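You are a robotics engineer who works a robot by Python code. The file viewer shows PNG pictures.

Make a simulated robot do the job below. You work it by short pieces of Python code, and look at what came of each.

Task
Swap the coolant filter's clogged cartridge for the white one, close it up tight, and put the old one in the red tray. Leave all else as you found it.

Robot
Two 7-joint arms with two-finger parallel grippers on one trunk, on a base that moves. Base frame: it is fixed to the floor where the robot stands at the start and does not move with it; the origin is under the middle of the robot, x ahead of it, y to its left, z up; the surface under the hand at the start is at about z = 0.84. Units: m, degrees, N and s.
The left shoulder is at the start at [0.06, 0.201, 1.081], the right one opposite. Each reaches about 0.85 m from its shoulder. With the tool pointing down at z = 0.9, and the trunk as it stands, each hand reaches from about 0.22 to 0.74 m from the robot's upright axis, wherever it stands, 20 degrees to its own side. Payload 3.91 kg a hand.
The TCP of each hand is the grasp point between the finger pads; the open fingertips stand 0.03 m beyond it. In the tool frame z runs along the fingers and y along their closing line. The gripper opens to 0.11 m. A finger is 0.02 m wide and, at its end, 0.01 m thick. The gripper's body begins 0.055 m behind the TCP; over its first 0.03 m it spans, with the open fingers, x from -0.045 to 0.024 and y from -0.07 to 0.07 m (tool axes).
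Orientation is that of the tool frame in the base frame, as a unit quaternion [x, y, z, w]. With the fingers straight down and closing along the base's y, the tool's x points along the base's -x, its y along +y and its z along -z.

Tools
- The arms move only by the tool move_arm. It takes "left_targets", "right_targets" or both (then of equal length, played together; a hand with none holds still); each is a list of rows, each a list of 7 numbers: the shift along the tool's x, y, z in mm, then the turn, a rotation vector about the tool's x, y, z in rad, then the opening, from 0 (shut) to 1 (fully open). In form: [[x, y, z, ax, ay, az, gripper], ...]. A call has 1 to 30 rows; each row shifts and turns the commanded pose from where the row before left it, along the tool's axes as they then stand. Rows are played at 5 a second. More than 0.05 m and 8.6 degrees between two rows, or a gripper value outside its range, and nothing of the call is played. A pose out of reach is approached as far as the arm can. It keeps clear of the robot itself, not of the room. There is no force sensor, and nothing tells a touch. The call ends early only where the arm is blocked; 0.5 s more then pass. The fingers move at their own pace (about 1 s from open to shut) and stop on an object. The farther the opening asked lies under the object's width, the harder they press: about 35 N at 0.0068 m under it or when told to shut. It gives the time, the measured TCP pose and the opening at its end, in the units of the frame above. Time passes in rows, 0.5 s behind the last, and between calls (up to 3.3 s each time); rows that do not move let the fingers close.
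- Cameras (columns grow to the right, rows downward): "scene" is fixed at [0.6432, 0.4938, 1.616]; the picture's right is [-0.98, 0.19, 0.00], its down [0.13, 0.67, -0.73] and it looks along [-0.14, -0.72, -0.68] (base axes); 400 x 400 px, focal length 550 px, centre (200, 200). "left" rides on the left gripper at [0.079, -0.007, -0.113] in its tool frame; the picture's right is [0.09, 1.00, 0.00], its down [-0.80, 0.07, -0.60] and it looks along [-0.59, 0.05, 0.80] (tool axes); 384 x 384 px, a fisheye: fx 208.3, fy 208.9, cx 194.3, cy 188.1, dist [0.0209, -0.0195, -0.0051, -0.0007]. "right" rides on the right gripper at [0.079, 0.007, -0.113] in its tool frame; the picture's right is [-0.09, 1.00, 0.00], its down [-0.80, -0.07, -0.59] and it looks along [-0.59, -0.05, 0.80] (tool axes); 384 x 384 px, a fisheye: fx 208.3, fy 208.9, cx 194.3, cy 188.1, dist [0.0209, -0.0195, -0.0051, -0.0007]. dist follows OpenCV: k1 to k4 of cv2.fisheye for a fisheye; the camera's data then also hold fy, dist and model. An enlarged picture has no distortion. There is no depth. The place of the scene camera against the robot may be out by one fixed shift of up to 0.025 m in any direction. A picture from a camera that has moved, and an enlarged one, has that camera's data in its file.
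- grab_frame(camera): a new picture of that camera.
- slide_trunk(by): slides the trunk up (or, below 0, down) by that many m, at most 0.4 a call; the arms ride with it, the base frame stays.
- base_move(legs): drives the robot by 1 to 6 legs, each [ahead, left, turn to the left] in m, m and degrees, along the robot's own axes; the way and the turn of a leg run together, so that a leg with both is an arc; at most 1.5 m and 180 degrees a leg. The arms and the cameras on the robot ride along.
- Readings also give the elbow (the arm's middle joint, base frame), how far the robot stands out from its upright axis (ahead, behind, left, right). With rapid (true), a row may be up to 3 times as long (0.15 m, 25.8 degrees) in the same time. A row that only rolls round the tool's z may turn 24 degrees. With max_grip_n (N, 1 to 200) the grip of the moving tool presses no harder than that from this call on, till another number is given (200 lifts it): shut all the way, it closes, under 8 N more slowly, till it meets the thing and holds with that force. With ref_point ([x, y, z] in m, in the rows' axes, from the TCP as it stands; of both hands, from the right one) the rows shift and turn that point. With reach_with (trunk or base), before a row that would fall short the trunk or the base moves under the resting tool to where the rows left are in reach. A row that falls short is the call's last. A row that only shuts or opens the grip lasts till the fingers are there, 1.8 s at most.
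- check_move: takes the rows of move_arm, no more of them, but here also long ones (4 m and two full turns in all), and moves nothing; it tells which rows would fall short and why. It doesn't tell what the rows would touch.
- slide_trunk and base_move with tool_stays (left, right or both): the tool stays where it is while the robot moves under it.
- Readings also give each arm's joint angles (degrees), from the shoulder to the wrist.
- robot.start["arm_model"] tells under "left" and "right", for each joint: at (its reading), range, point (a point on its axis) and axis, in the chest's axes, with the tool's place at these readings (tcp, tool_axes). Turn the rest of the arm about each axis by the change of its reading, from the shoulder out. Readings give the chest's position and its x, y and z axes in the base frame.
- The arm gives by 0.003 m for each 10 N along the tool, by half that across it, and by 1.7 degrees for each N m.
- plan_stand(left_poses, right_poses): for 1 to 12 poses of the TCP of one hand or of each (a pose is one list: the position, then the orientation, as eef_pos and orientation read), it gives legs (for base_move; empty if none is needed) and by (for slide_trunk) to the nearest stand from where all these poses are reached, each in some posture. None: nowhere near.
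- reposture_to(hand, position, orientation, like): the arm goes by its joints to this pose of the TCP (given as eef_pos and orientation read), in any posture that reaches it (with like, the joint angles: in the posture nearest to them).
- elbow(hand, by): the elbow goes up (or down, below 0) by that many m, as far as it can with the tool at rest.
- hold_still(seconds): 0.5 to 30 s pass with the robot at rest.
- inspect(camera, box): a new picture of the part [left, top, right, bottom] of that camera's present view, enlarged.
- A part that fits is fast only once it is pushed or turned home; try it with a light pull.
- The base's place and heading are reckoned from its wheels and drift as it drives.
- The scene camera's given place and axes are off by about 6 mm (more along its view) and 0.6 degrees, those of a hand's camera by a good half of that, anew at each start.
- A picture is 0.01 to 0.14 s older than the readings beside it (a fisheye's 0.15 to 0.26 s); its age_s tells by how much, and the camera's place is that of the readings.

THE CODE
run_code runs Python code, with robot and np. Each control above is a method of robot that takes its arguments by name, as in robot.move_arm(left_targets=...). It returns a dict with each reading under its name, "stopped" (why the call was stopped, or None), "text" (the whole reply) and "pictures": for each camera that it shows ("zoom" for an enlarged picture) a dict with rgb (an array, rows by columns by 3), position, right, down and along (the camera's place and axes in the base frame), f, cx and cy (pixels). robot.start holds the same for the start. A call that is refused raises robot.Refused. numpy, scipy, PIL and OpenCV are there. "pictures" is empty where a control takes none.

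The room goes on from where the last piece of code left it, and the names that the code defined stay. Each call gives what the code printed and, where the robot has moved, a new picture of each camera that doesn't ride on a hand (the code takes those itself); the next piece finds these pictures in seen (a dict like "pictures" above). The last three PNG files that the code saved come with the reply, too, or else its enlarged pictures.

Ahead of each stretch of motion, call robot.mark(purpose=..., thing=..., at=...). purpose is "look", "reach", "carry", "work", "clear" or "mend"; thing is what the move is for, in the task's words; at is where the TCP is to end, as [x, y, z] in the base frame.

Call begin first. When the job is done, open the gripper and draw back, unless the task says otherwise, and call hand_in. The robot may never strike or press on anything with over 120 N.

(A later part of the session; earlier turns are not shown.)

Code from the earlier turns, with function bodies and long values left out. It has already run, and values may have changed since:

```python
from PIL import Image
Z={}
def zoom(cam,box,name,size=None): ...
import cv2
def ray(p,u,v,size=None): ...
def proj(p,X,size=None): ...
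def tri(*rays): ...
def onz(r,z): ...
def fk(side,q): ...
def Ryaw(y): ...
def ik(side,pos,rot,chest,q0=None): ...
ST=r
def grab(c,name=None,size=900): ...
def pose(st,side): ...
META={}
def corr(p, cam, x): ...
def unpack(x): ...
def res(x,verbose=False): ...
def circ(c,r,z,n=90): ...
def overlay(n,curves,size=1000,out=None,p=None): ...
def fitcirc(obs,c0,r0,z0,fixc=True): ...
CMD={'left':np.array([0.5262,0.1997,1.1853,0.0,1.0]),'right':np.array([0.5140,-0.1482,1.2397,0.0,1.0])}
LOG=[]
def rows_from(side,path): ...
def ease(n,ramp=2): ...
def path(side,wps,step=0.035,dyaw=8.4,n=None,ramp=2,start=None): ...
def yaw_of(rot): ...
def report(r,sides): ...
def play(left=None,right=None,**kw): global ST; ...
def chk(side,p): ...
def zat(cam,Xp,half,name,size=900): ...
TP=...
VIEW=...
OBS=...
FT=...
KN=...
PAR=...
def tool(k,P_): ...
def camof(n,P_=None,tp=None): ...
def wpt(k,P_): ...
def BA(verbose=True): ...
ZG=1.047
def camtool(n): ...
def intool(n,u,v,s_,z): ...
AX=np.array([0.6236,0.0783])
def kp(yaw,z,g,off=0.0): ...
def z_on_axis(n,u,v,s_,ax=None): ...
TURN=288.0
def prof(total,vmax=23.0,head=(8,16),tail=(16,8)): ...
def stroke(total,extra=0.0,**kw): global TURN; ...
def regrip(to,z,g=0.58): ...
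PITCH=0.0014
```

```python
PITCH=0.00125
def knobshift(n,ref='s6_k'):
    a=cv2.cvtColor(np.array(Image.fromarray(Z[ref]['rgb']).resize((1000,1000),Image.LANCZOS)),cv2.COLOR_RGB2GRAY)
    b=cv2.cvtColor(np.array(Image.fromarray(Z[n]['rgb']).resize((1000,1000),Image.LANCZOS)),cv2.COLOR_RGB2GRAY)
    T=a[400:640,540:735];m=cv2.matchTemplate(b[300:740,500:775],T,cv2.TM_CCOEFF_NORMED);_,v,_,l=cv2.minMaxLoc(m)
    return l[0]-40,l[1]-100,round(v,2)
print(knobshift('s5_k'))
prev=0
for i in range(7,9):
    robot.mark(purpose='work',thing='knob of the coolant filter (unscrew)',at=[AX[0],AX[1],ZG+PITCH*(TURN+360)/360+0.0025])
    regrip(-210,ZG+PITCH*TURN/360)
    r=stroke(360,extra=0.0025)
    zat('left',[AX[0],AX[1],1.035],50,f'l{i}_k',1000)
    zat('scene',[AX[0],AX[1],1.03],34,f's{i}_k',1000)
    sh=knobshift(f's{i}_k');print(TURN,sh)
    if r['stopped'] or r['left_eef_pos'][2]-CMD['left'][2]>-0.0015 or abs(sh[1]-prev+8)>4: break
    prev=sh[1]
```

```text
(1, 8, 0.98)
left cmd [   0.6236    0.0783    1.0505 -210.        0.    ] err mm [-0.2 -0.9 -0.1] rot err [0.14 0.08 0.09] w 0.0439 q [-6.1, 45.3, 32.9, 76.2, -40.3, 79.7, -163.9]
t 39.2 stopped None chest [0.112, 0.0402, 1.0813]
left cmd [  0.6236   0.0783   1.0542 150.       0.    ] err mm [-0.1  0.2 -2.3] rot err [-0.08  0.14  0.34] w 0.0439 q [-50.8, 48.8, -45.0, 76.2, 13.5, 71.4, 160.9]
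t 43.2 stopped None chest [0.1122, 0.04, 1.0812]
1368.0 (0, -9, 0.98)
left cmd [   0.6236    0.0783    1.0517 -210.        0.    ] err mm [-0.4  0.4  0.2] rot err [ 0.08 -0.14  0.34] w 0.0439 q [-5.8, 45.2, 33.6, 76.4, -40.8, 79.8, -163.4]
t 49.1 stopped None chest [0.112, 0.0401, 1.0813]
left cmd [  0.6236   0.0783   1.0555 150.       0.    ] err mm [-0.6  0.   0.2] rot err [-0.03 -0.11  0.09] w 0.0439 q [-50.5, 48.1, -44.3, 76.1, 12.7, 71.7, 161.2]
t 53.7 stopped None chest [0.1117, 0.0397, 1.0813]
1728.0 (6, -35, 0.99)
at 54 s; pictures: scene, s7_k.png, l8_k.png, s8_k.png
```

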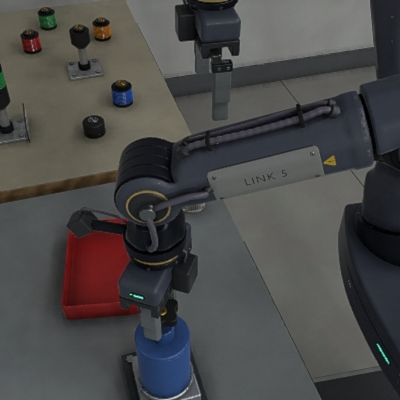

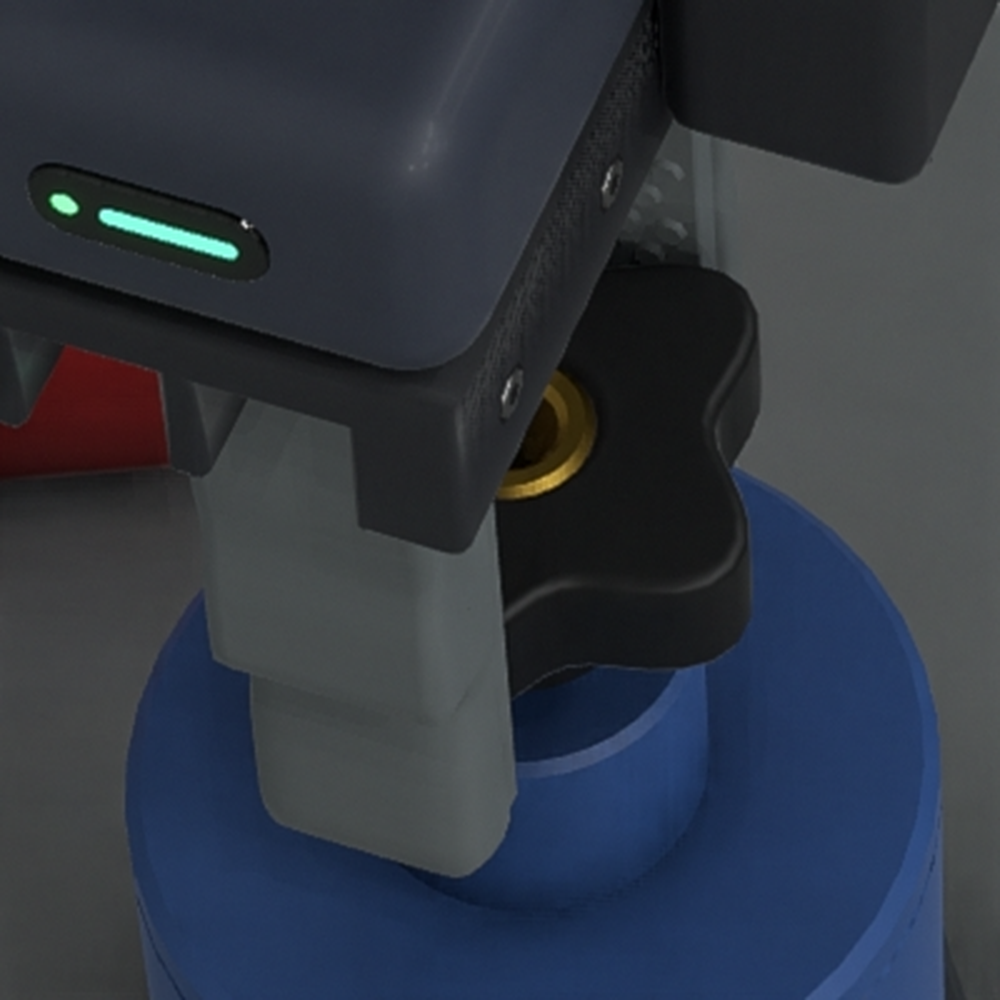

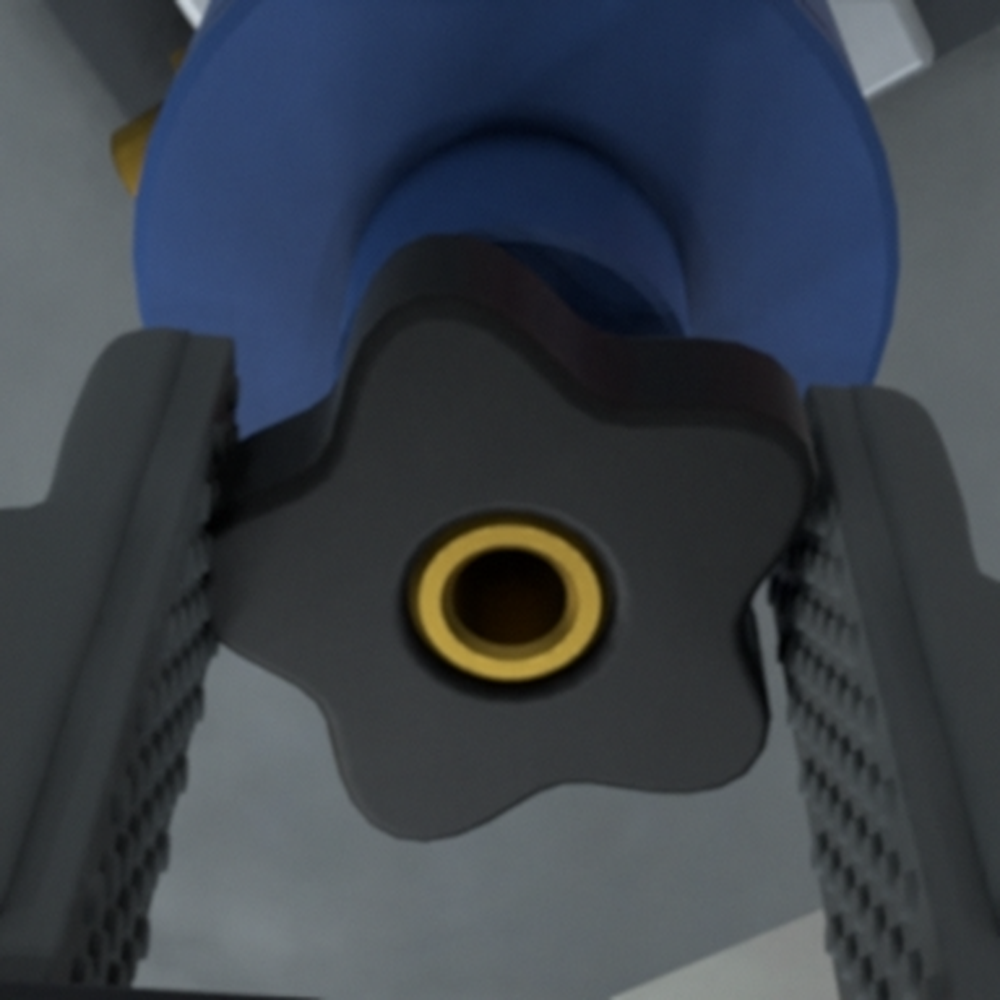

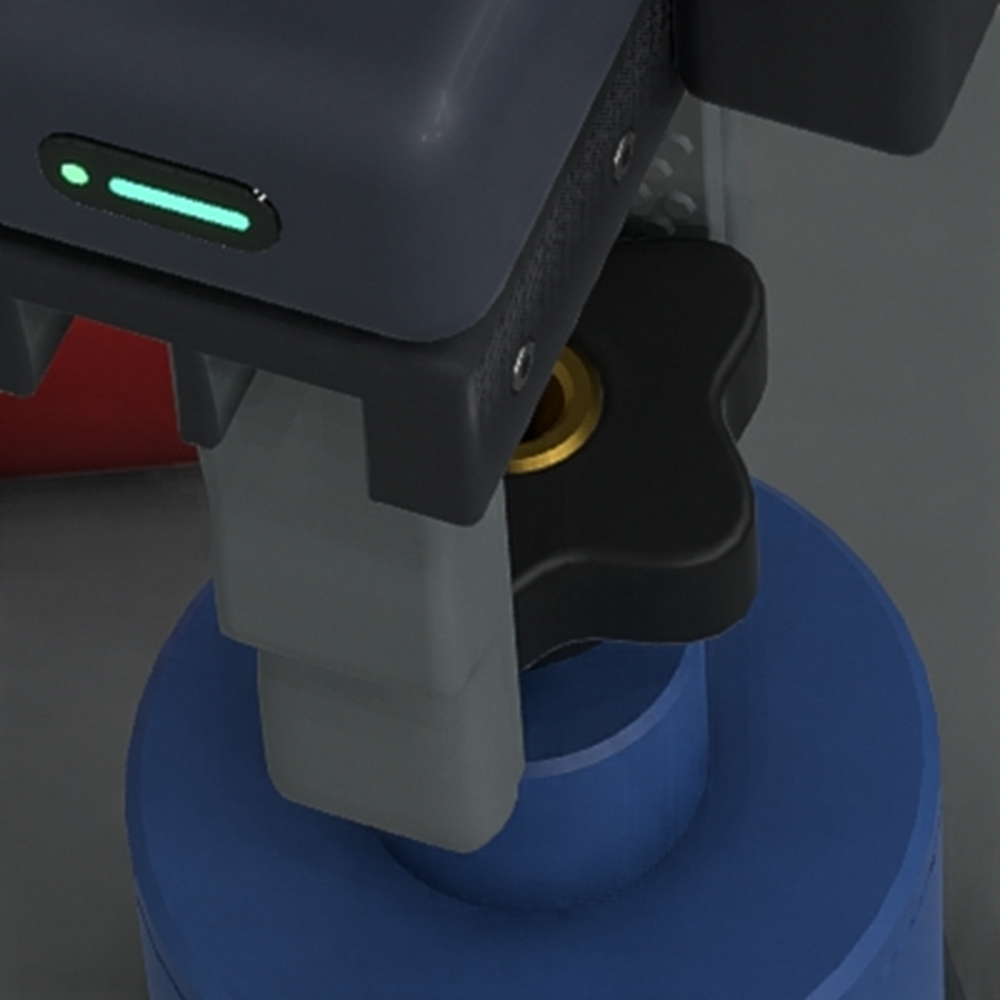

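```python
KNOB_OFF=CMD['left'].copy()
PARK=np.array([0.47,0.32,1.11,150,0])
robot.mark(purpose='carry',thing='knob of the coolant filter',at=list(PARK[:3]))
pl=[kp(150,z,0) for z in (1.060,1.068,1.080)]
pl+=path('left',[[0.60,0.115,1.105,150,0],PARK],start=pl[-1],step=0.04,ramp=1)
chk('left',pl)
play(left=pl)
zat('right',[AX[0],AX[1],1.01],26,'r9_k',1000);VIEW['r9_k']='R1'
zat('scene',[AX[0],AX[1],1.03],34,'s9_k',1000)
zat('left',CMD['left'][:3]-[0,0,0.01],50,'l9_k',1000)
```

```text
every row is in reach
left cmd [  0.47   0.32   1.11 150.     0.  ] err mm [-4.7  0.3 -1.5] rot err [0.03 0.11 0.2 ] w 0.0439 q [-66.4, -0.6, -64.7, 107.4, -21.5, 74.7, 157.8]
t 57.0 stopped None chest [0.112, 0.0406, 1.0808]
at 57 s; pictures: scene, r9_k.png, s9_k.png, l9_k.png
```

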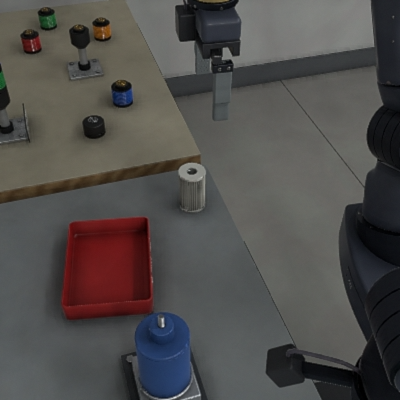

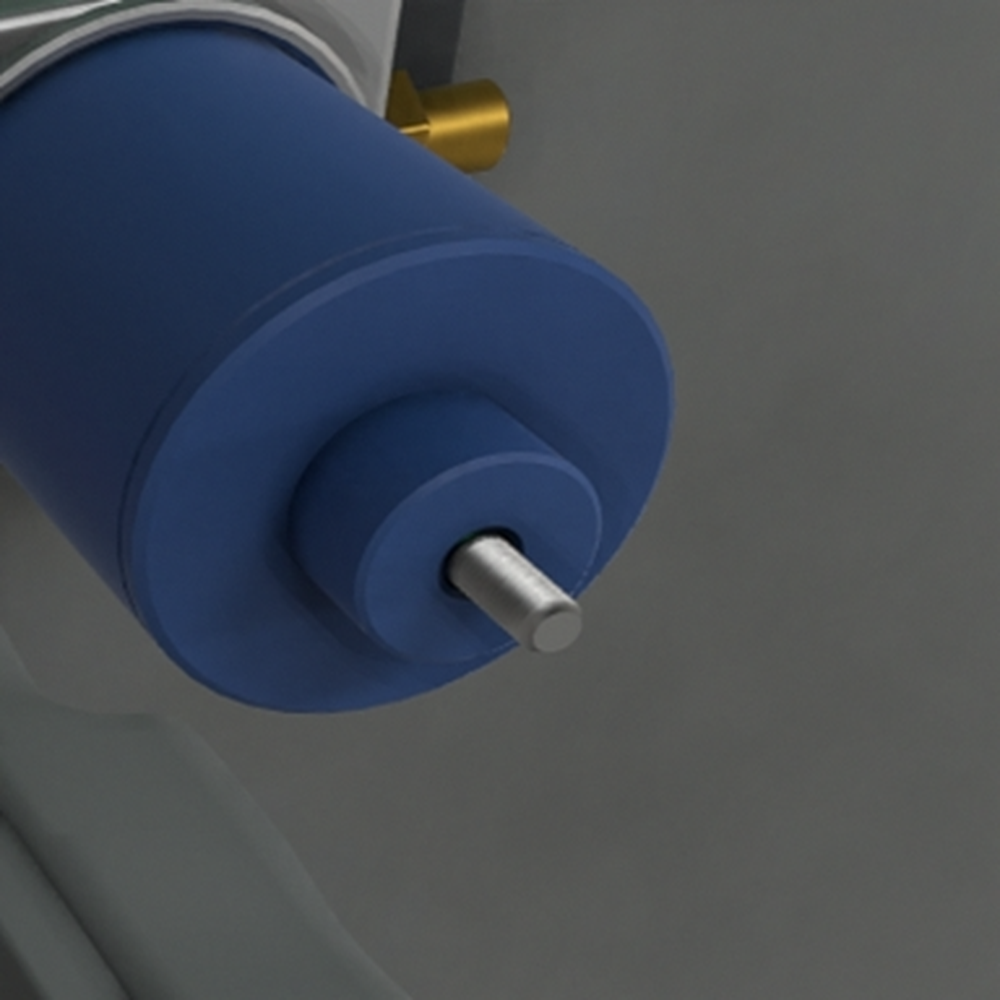

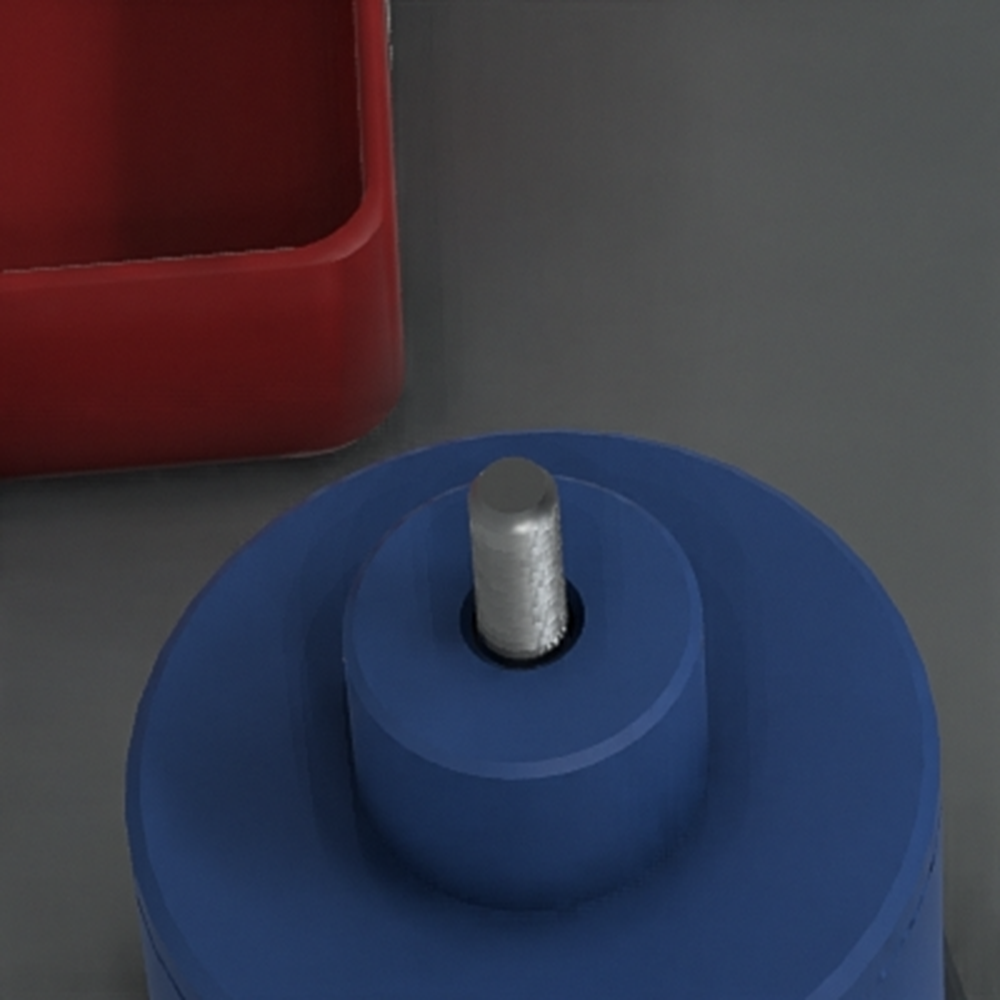

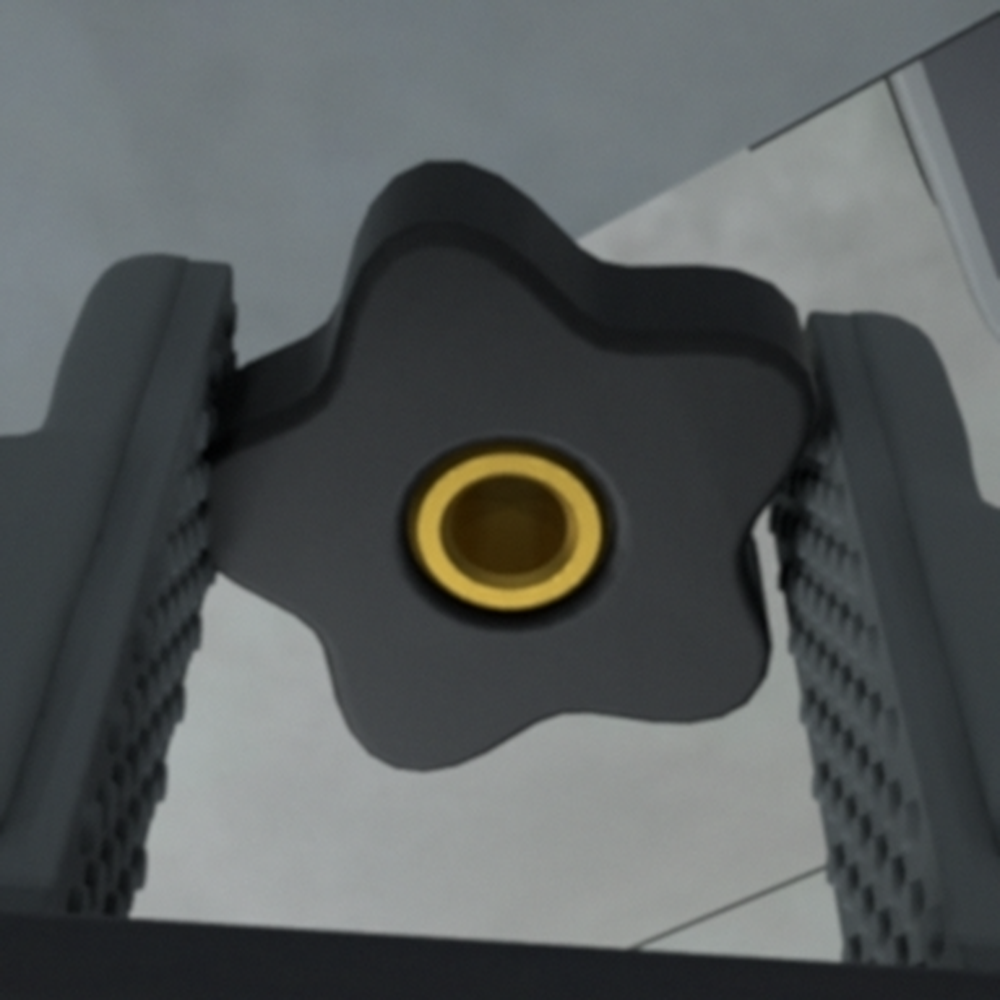

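```python
print(z_on_axis('s9_k',514,486,1000),z_on_axis('s9_k',523,617,1000))
robot.mark(purpose='reach',thing='bowl of the coolant filter',at=[AX[0],AX[1],0.992])
pl=path('right',[[0.60,0.03,1.14,0,1],[AX[0]-0.001,AX[1]+0.001,1.08,0,1]],step=0.04)
chk('right',pl)
r=play(right=pl);report(r,['left'])
TP['R2']=('right',list(CMD['right'][:4]),1)
zat('right',[AX[0],AX[1],0.97],65,'r10_f',1000);VIEW['r10_f']='R2'
zoom('right',[96,100,296,300],'r10_t',1200);META['r10_t']=('right',ST,1);VIEW['r10_t']='R2'
zat('scene',[AX[0],AX[1],1.03],45,'s10_k',1000)
```

```text
(np.float64(1.03315), np.float64(0.0001)) (np.float64(1.01347), np.float64(0.00015))
every row is in reach
right cmd [0.6226 0.0793 1.08   0.     1.    ] err mm [-1.9  1.5  1. ] rot err [0. 0. 0.] w 0.11 q [-24.8, 48.3, 16.5, 64.8, -28.3, 82.2, 44.7]
t 60.0 stopped None chest [0.1111, 0.0412, 1.0807]
left cmd [  0.47   0.32   1.11 150.     0.  ] err mm [-4.  1. -2.] rot err [-0.05  0.25  0.2 ] w 0.0439 q [-66.5, -0.8, -64.6, 107.5, -21.7, 74.8, 158.0]
t 60.0 stopped None chest [0.1111, 0.0412, 1.0807]
r10_t (384, 384, 3) {'position': array([0.5411, 0.0879, 1.1939]), 'right': array([0.0868, 0.9963, 0.0006]), 'down': array([ 0.8026, -0.0703,  0.5925]), 'along': array([ 0.5903, -0.0509, -0.8057]), 'f': 330.8, 'cx': 187.9, 'cy': 165.2, 'age_s': 0.208}
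at 60 s; pictures: scene, r10_f.png, r10_t.png, s10_k.png
```

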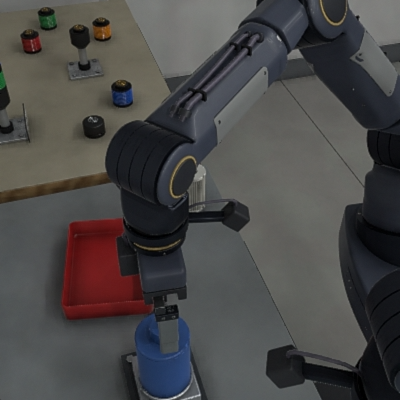

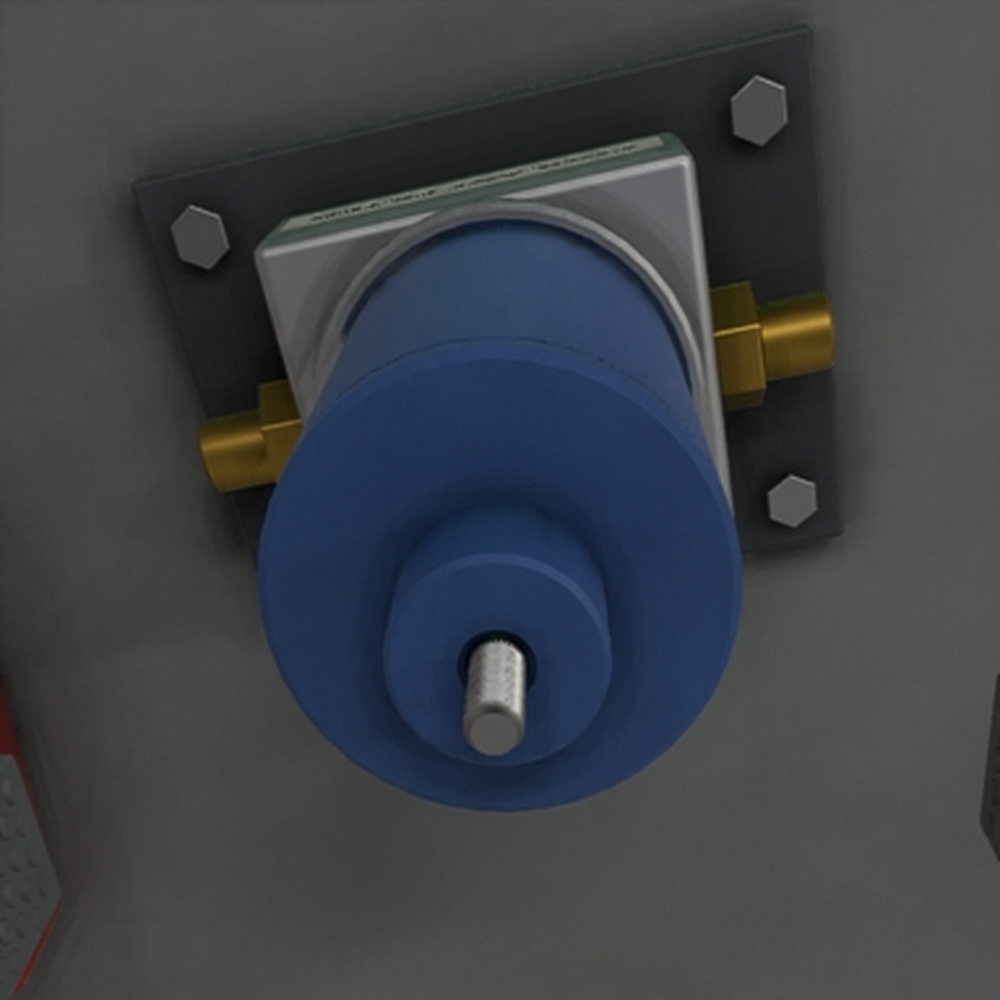

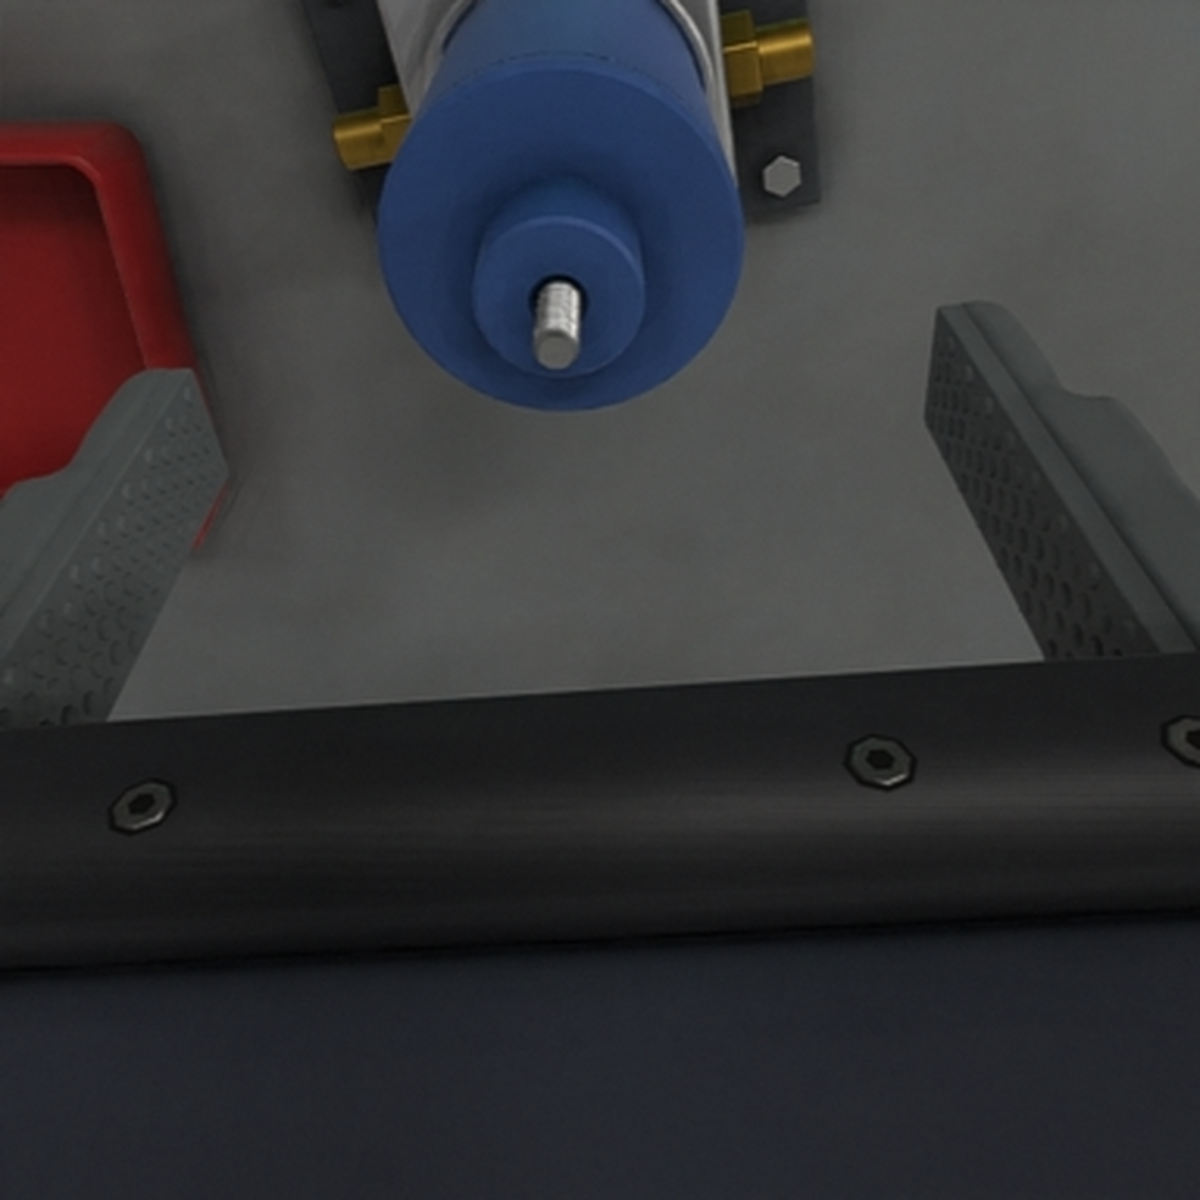

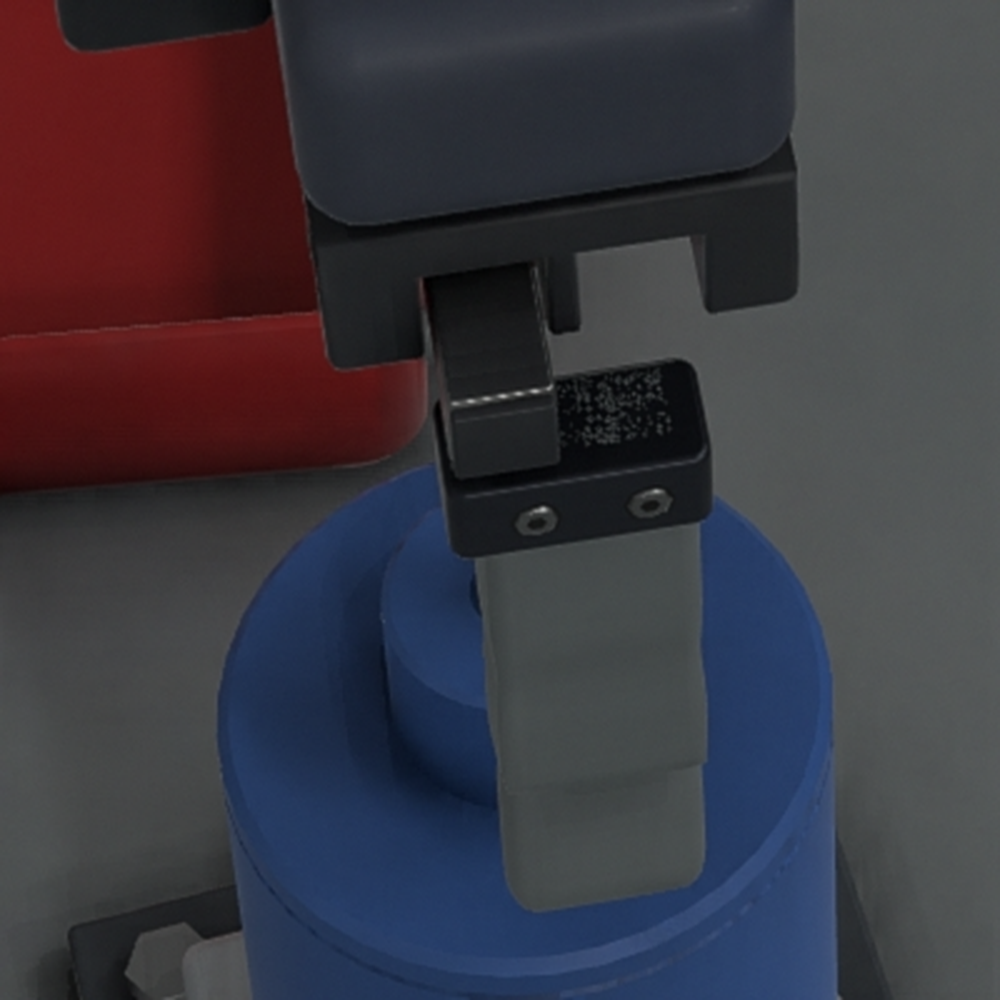

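```python
PAR['stud']=np.array([0.6236,0.0785,1.033]);PAR['studb']=np.array([0.6236,0.0785,1.0135])
OBS+=[('s9_k','stud',514,486,1000),('r10_f','stud',492,733,1000),('r10_f','b1',759,110,1000),('r10_f','b2',200,237,1000),('r10_f','b4',793,501,1000),('r10_t','stud',555,351,1200),('r10_t','b4',782,176,1200)]
FT+=[('r10_t','R2',(1,-1),0.11,191,369,1200),('r10_t','R2',(-1,-1),0.11,230,475,1200),('r10_t','R2',(1,1),0.11,939,308,1200),('r10_t','R2',(-1,1),0.11,924,421,1200)]
KN+=[('s10_k','R2',[0,0.064,0.03],607,901,1000,10)]
del PAR['studb']
BA()
t,rot=tool('R2',PAR);print('stud in tool',rot.inv().apply(PAR['stud']-t),'tool',t)
print([intool('r10_t',u,v,1200,0.0295) for u,v in [(191,369),(230,475),(939,308),(924,421)]])
print(intool('r10_f',492,733,1000,0.047),intool('r10_f',492,733,1000,0.048))
```

```text
l_f b1 0.4 | l_f b2 0.13 | l_f b4 0.38 | r_f b1 0.34 | r_k knob 0.44 | r_c cart 0.11 | s_k knob 0.14 | s_c cart 0.11 | s1_f knob 0.2 | s1_f b3 0.08 | r1_f b1 0.11 | r1_f b2 0.18 | r1_f b3 0.26 | r1_f knob 0.12 | l1_f b1 0.11 | l1_f b2 0.18 | l1_f b4 0.04 | r1_c cart 0.2 | l2_f knob 0.29 | l2_f b3 0.1 | l2_f b1 0.16 | r2_k knob 0.06 | r2_k b1 0.19 | s9_k stud 0.22 | r10_f stud 0.26 | r10_f b1 0.33 | r10_f b2 0.23 | r10_f b4 0.23 | r10_t stud 0.14 | r10_t b4 0.13 | l2_t ft 0.95 | l2_t ft 0.87 | l2_t ft 0.53 | l2_t ft 0.86 | l1_f ft 1.29 | r1_f ft 0.08 | r1_f ft 0.48 | r_c ft 0.47 | r2_k ft 0.28 | r2_k ft 0.3 | r10_t ft 0.41 | r10_t ft 0.57 | r10_t ft 0.03 | r10_t ft 0.57 | s1_lf kn 1.07 | s1_rf kn 0.63 | s1_rf kn 1.08 | s2_k kn 0.94 | s10_k kn 2.16 | 
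scene [-0.014  -0.0016  0.0003  0.0029  0.0053 -0.0024] [0.0014 0.0015 0.0021 0.0019 0.0018 0.0019]
left [ 0.0018 -0.0003  0.0017 -0.0026  0.0067  0.0017] [0.0003 0.0004 0.0009 0.0017 0.0017 0.0018]
right [ 0.004  -0.0012 -0.0005  0.0046 -0.0018  0.004 ] [0.0003 0.0004 0.0008 0.0017 0.0017 0.0013]
ep0 [ 0.1109  0.0409 -0.0025] [0.0008 0.0012 0.0018]
roff [ 0.0011 -0.0002 -0.002 ] [0.0005 0.0005 0.0006]
flt [0.6236 0.0781 0.101  0.8524 0.0418 0.0619] [0.0004 0.0004 0.0019 0.0009 0.0001 0.0002]
fing [0.0095 0.0021 0.0296] [0.0001 0.0002 0.0005]
knob [0.6234 0.0785 1.0371] [0.0004 0.0004 0.0007]
cart [ 0.5101 -0.3208  0.9261] [0.0008 0.0012 0.0017]
dL0 [ 0.      0.0002  0.0001  0.0006 -0.0008  0.001 ] [0.0004 0.0004 0.0004 0.0013 0.0013 0.0014]
dR0 [-0.     -0.0002  0.0001  0.0013  0.001  -0.0012] [0.0004 0.0004 0.0004 0.0012 0.0013 0.0013]
dL1 [ 0.0001 -0.0002  0.0001 -0.0011  0.0001 -0.0004] [0.0004 0.0004 0.0004 0.0013 0.0013 0.0013]
dR1 [ 0.0003 -0.0002 -0.0002 -0.0004  0.0002 -0.0007] [0.0004 0.0004 0.0003 0.0011 0.0012 0.0012]
dL2 [-0.0003  0.0001  0.0001 -0.0011 -0.0005  0.    ] [0.0004 0.0004 0.0004 0.0014 0.0014 0.0014]
stud [0.6237 0.0779 1.0326] [0.0004 0.0004 0.0008]
dR2 [-0.0001  0.0004 -0.0002  0.0001 -0.0011  0.    ] [0.0004 0.0004 0.0004 0.0012 0.0013 0.0014]
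stud in tool [-0.0001 -0.0016  0.0452] tool [0.6236 0.0795 1.0777]
[array([ 0.01  , -0.0568,  0.0295]), array([-0.0098, -0.0566,  0.0295]), array([0.0095, 0.0571, 0.0295]), array([-0.01  ,  0.0568,  0.0295])]
[-0.0012 -0.002   0.047 ] [-0.0017 -0.0021  0.048 ]
at 60 s; pictures: none, as the robot has not moved
```

```python
AR=np.array([0.6232,0.0776]);ZB=0.994
def rp(z,g,xy=None,yaw=0):
    xy=AR if xy is None else xy
    return np.array([xy[0],xy[1],z,yaw,g])
robot.mark(purpose='reach',thing='bowl of the coolant filter',at=[AR[0],AR[1],ZB])
pl=path('right',[rp(ZB,0.9)],step=0.025,ramp=1)+[rp(ZB,0)]
play(right=pl)
zat('right',[AX[0],AX[1],0.995],70,'r11_f',1000)
zat('scene',[AX[0],AX[1],0.95],52,'s11_f',1000)
```

```text
right cmd [0.6232 0.0776 0.994  0.     0.    ] err mm [-2.8  1.1 -0.1] rot err [0.34 0.   0.11] w 0.0732 q [-21.3, 52.6, 15.8, 73.4, -31.3, 69.6, 47.1]
t 62.4 stopped None chest [0.1121, 0.0426, 1.0813]
at 62 s; pictures: scene, r11_f.png, s11_f.png
```

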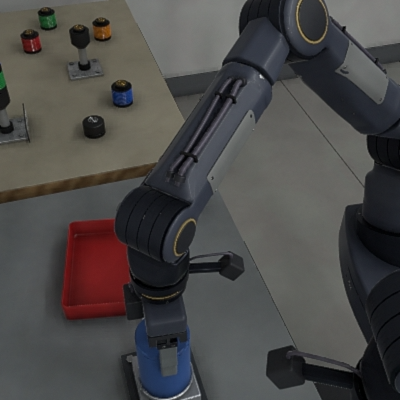

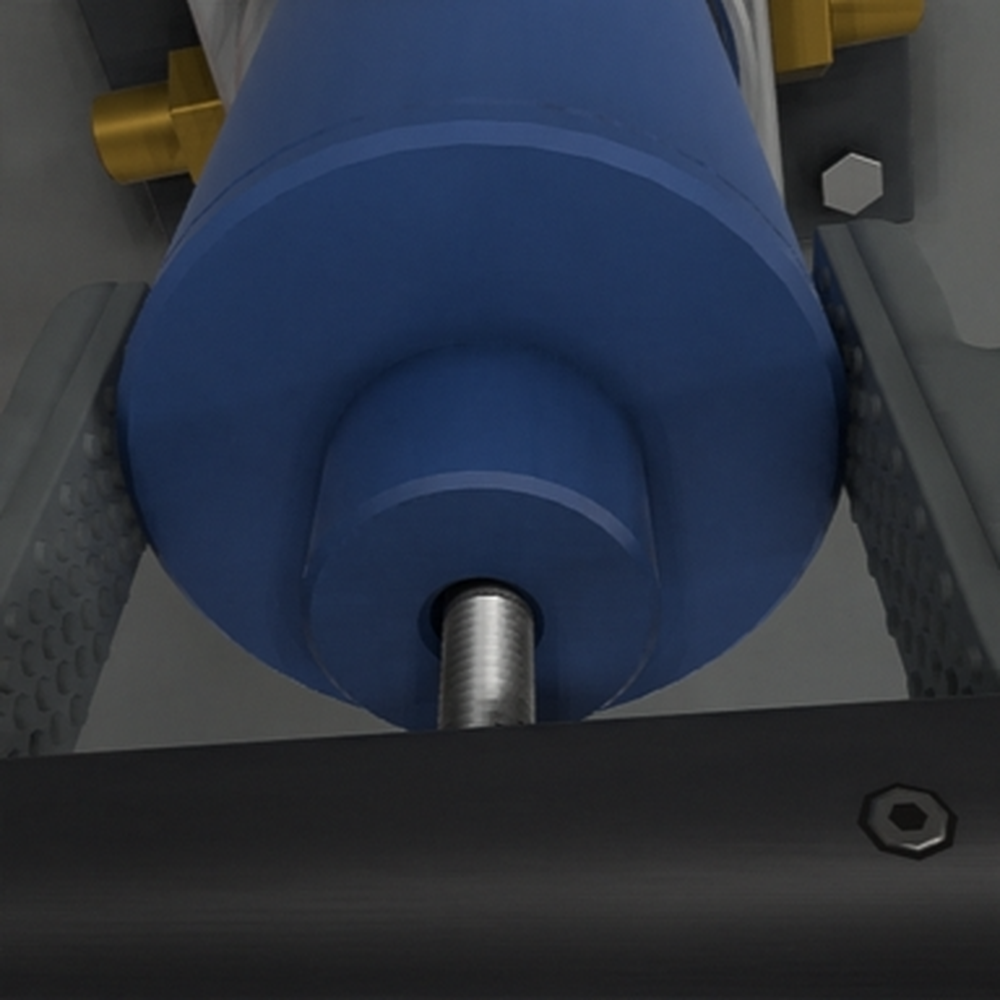

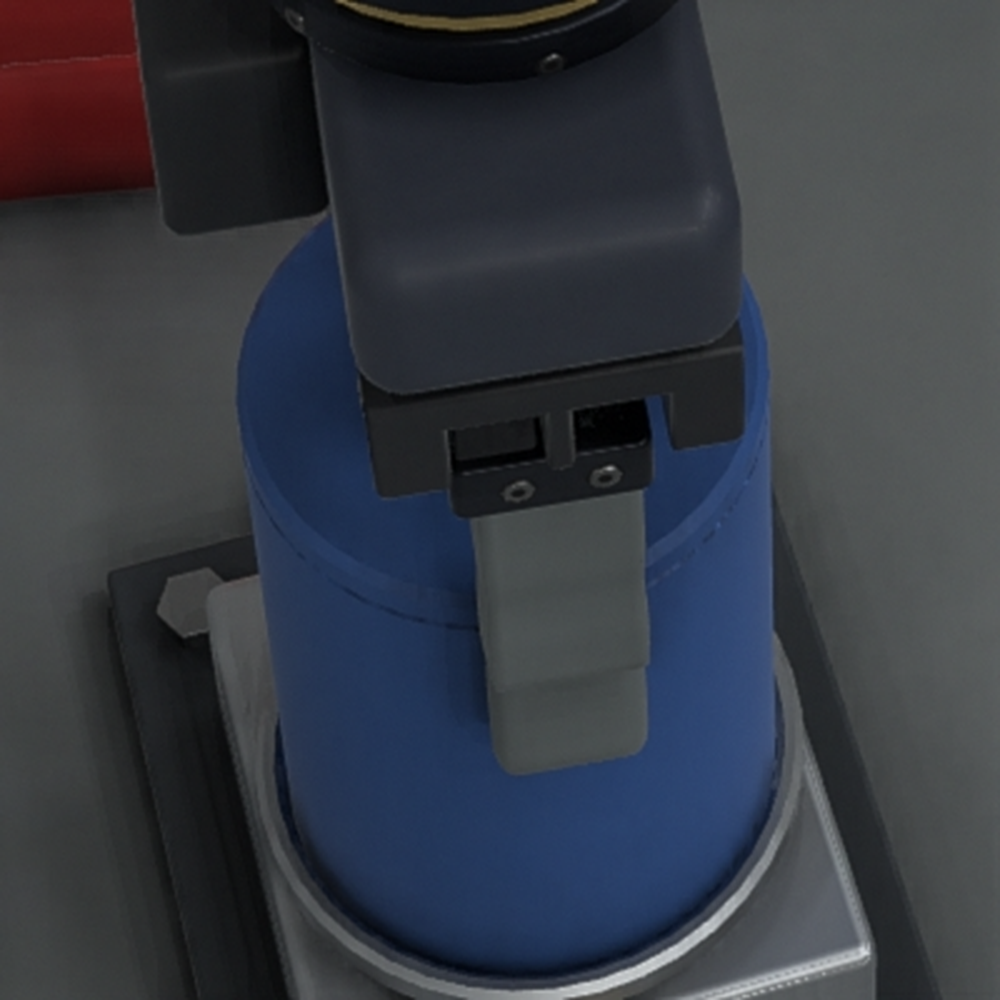

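```python
print(intool('r11_f',482,620,1000,-0.0205))
robot.mark(purpose='carry',thing='bowl of the coolant filter',at=[AR[0],AR[1],1.165])
pl=[rp(z,0) for z in (0.998,1.006,1.02,1.04,1.065,1.09,1.115,1.138,1.155,1.165)]
chk('right',pl)
r=play(right=pl)
zat('right',[AX[0],AX[1],1.165],70,'r12_f',1000)
zat('scene',[AX[0],AX[1],0.97],60,'s12_f',1000)
zat('scene',[AX[0],AX[1],1.10],60,'s12_b',1000)
```

```text
[-0.001   0.0005 -0.0205]
every row is in reach
right cmd [0.6232 0.0776 1.165  0.     0.    ] err mm [-3.2  1.2  4.3] rot err [0.23 0.11 0.  ] w 0.0732 q [-28.4, 46.9, 16.9, 51.3, -27.1, 96.4, 41.7]
t 64.8 stopped None chest [0.111, 0.0425, 1.0798]
at 65 s; pictures: scene, r12_f.png, s12_f.png, s12_b.png
```

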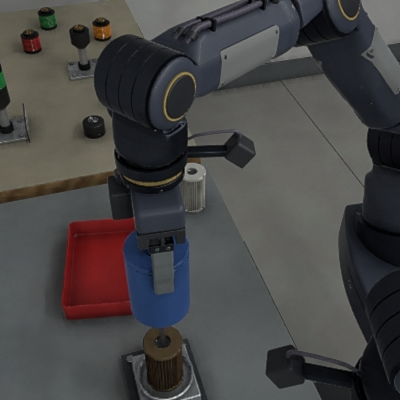

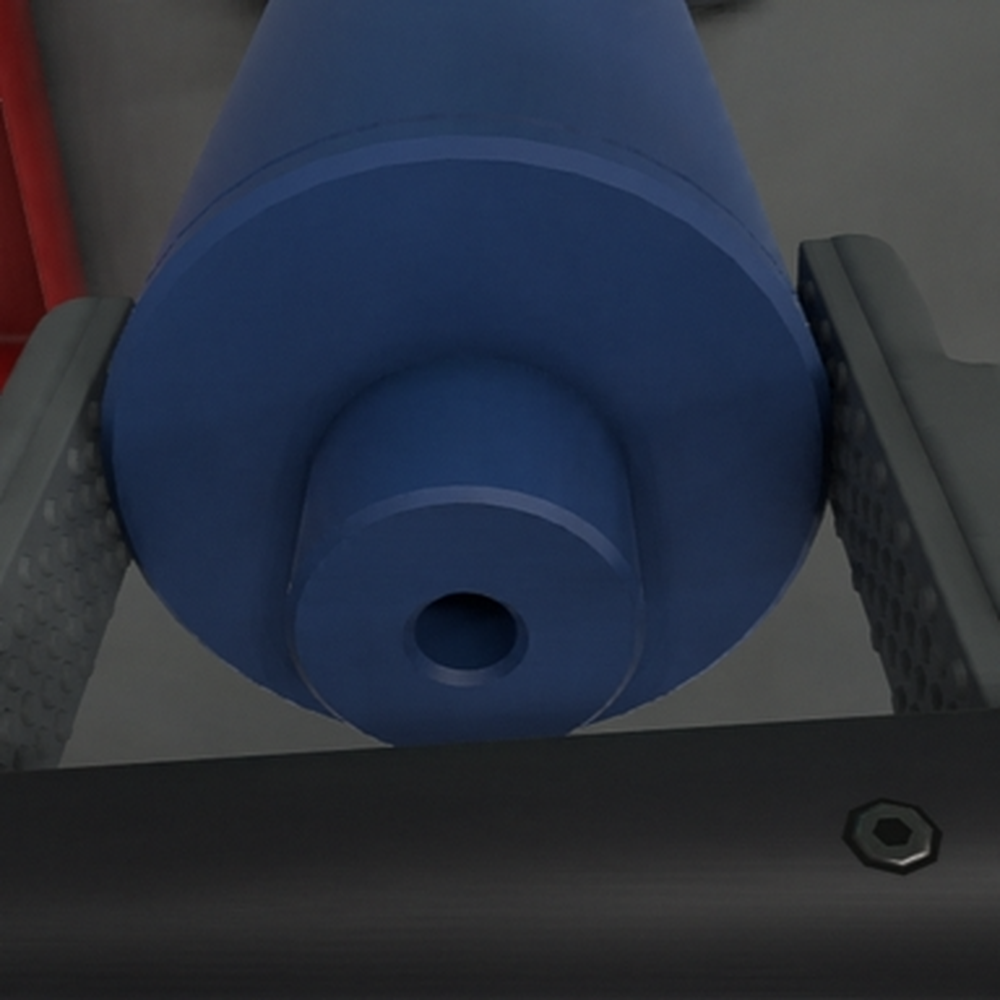

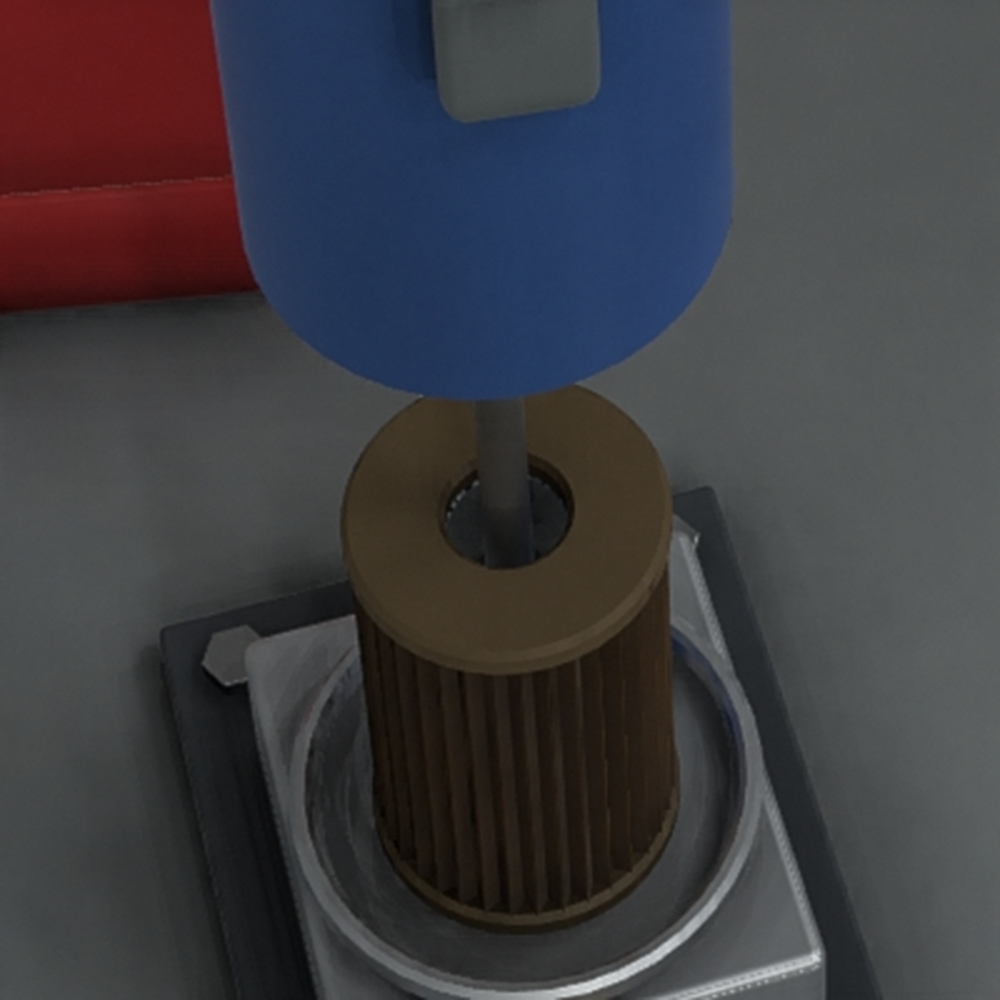

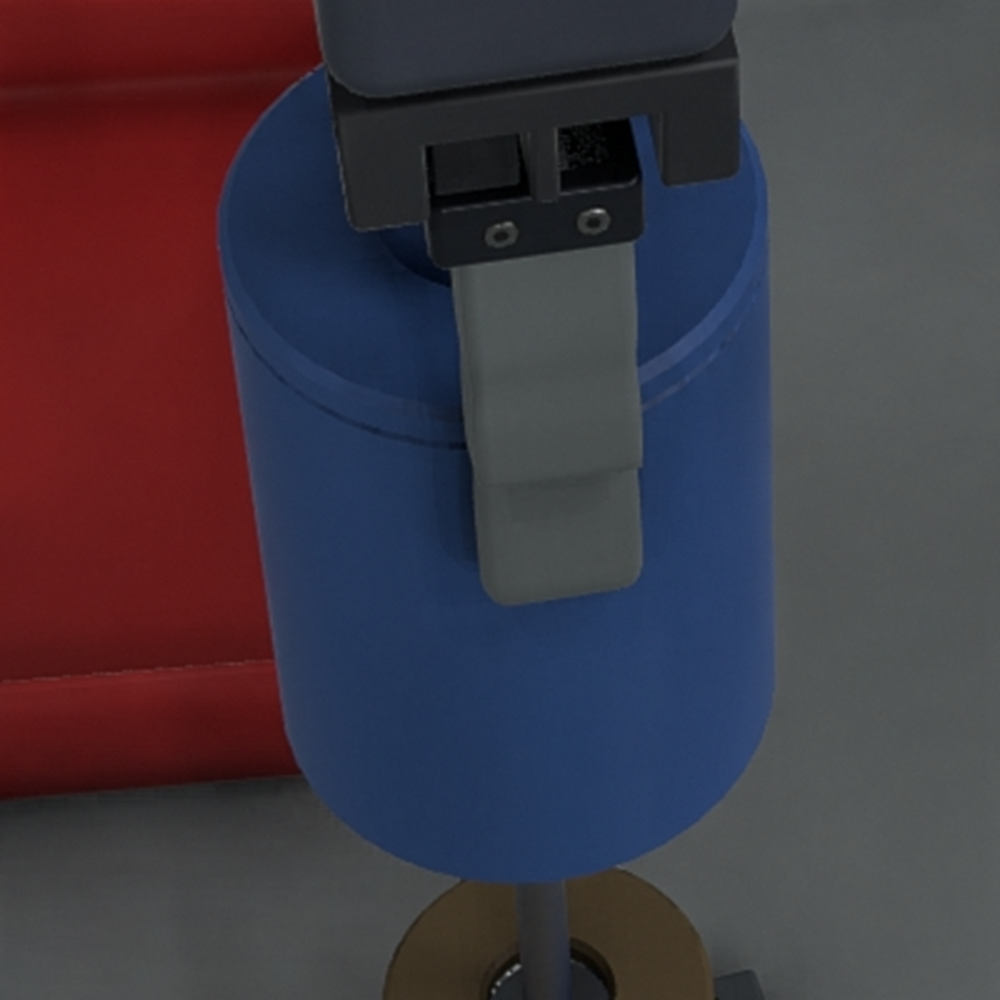

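```python
SA=PAR['stud'][:2].copy()
print('bowl top before',fitcirc([('s1_f',1000,[(237,400),(769,370),(300,243),(700,220)])],SA,0.036,0.99))
print('bowl top now',fitcirc([('s12_b',1000,[(219,235),(767,205),(258,120),(745,122)])],SA,0.036,1.16))
print('bowl bottom now',fitcirc([('s12_b',1000,[(287,742),(774,700),(535,882),(380,845),(680,832)])],SA,0.036,1.06))
print('bowl bottom now',fitcirc([('s12_f',1000,[(246,260),(732,218),(495,399),(335,360),(640,347)])],SA,0.036,1.06))
print('old top',fitcirc([('s12_f',1000,[(342,520),(671,515),(510,658),(420,400),(590,388)])],SA,0.027,0.97))
print('old bottom',fitcirc([('s12_f',1000,[(376,825),(679,795),(525,933),(430,903),(620,898)])],SA,0.027,0.885))
print('ring',fitcirc([('s1_f',1000,[(258,770),(803,740),(540,998),(340,935),(720,925)])],SA,0.04,0.89))
print('cart bot',fitcirc([('s_c',900,[(268,700),(637,695),(450,819),(330,785),(570,790)])],PAR['cart'][:2],0.026,0.84))
print('cart top',fitcirc([('s_c',900,[(256,240),(644,240),(450,110),(450,362)])],PAR['cart'][:2],0.026,0.926))
for n,k in [('s11_f',(574,765)),('s12_b',(565,596)),('s10_k',(607,901))]:
    o,d=ray(camof(n),*k,1000);y=0.0779+(0.0366+0.009 if n!='s10_k' else 0.0657);print(n,o+d*(y-o[1])/d[1])
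print('tray',[onz(ray(camof('s_t'),*s_,900),0.878) for s_ in [(735,88),(147,127),(85,768),(772,716)]])
for s_,r_ in [((735,88),(82,268)),((147,127),(112,666)),((85,768),(741,663)),((772,716),(803,264))]:
    print('tray',tri(ray(camof('s_t'),*s_,900),ray(camof('r_t'),*r_,900)))
print(Z['r12_f']['position'],Z['r11_f']['position'],Z['r10_f']['position'])
for e in LOG[-3:]:
    print(fk('right',e[2]['right_joint angles'])[0],e[2]['right_eef_pos'],e[2]['robot x, y, heading'],e[2]['chest axes'],e[2]['trunk travel left (down, up)'])
```

```text
bowl top before (array([0.0366, 0.9897]), array([-0.2,  0.1, -0.2,  0.2]))
bowl top now (array([0.0366, 1.1626]), array([-0.7,  0.4, -0.4,  0.7]))
bowl bottom now (array([0.0369, 1.0611]), array([-0.6,  0.7,  0.3, -0.7,  0.3]))
bowl bottom now (array([0.0369, 1.0609]), array([-0.5,  0.7,  0.3, -0.7,  0.2]))
old top (array([0.0265, 0.9741]), array([-0.1,  0.1, -0.1, -0.4,  0.3]))
old bottom (array([0.0266, 0.8874]), array([ 0. ,  0. ,  0.2, -0.2, -0.1]))
ring (array([0.0409, 0.8916]), array([-0.2,  0.2, -0.2, -0.3,  0.5]))
cart bot (array([0.0271, 0.8379]), array([ 0.3, -0.3,  0.1, -0.1, -0. ]))
cart top (array([0.0271, 0.9251]), array([ 0.1, -0.3,  0.1,  0.1]))
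s11_f [0.6216 0.1235 0.9641]
s12_b [0.6213 0.1235 1.1369]
s10_k [0.6219 0.1436 1.0503]
tray [array([ 0.6072, -0.2601,  0.878 ]), array([ 0.7543, -0.2738,  0.878 ]), array([ 0.7717, -0.078 ,  0.878 ]), array([ 0.6235, -0.0637,  0.878 ])]
tray (array([ 0.6075, -0.2632,  0.8757]), [0.0007, 0.0007])
tray (array([ 0.7551, -0.2767,  0.8765]), [0.001, 0.001])
tray (array([ 0.7716, -0.077 ,  0.8795]), [0.0003, 0.0003])
tray (array([ 0.6242, -0.0647,  0.8777]), [0.0009, 0.0009])
[0.5411 0.0842 1.2801] [0.542  0.0853 1.1069] [0.5411 0.0879 1.1939]
[0.5076 0.0389 0.0018] [0.6207, 0.0808, 1.081] [0.1122, 0.04, -0.1] [[1.0, 0.0012, -0.0017], [-0.0012, 1.0, -0.0007], [0.0017, 0.0008, 1.0]] [-0.525, 0.065]
[ 0.5084  0.0359 -0.0849] [0.6204, 0.0787, 0.9939] [0.1122, 0.0401, -0.1] [[1.0, 0.0014, -0.0018], [-0.0014, 1.0, -0.0013], [0.0018, 0.0013, 1.0]] [-0.525, 0.065]
[0.5072 0.0367 0.0892] [0.62, 0.0788, 1.1693] [0.1122, 0.04, -0.1] [[1.0, 0.0012, -0.0019], [-0.0012, 1.0, -0.0008], [0.0019, 0.0008, 1.0]] [-0.525, 0.065]
at 65 s; pictures: none, as the robot has not moved
```

```python
BW=np.array([0.505,-0.07]);ZS=0.9440
robot.mark(purpose='carry',thing='bowl of the coolant filter',at=[BW[0],BW[1],ZS])
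pl=path('right',[[0.575,0.018,1.155,0,0],[0.520,-0.052,1.06,0,0],rp(0.965,0,BW)],step=0.035,ramp=2)
pl+=[rp(z,0,BW) for z in (0.955,0.948,ZS)]
chk('right',pl)
r=play(right=pl)
zat('scene',[BW[0],BW[1],0.88],52,'s13_b',1000)
zat('right',[BW[0],BW[1],0.92],80,'r13_f',1000)
```

```text
every row is in reach
right cmd [ 0.505 -0.07   0.944  0.     0.   ] err mm [-2.4 -0.5  4.3] rot err [0.34 0.11 0.11] w 0.0732 q [-9.6, 30.2, 10.8, 114.8, -33.5, 47.5, 44.8]
t 67.6 stopped None chest [0.1122, 0.0411, 1.08]
at 68 s; pictures: scene, s13_b.png, r13_f.png
```

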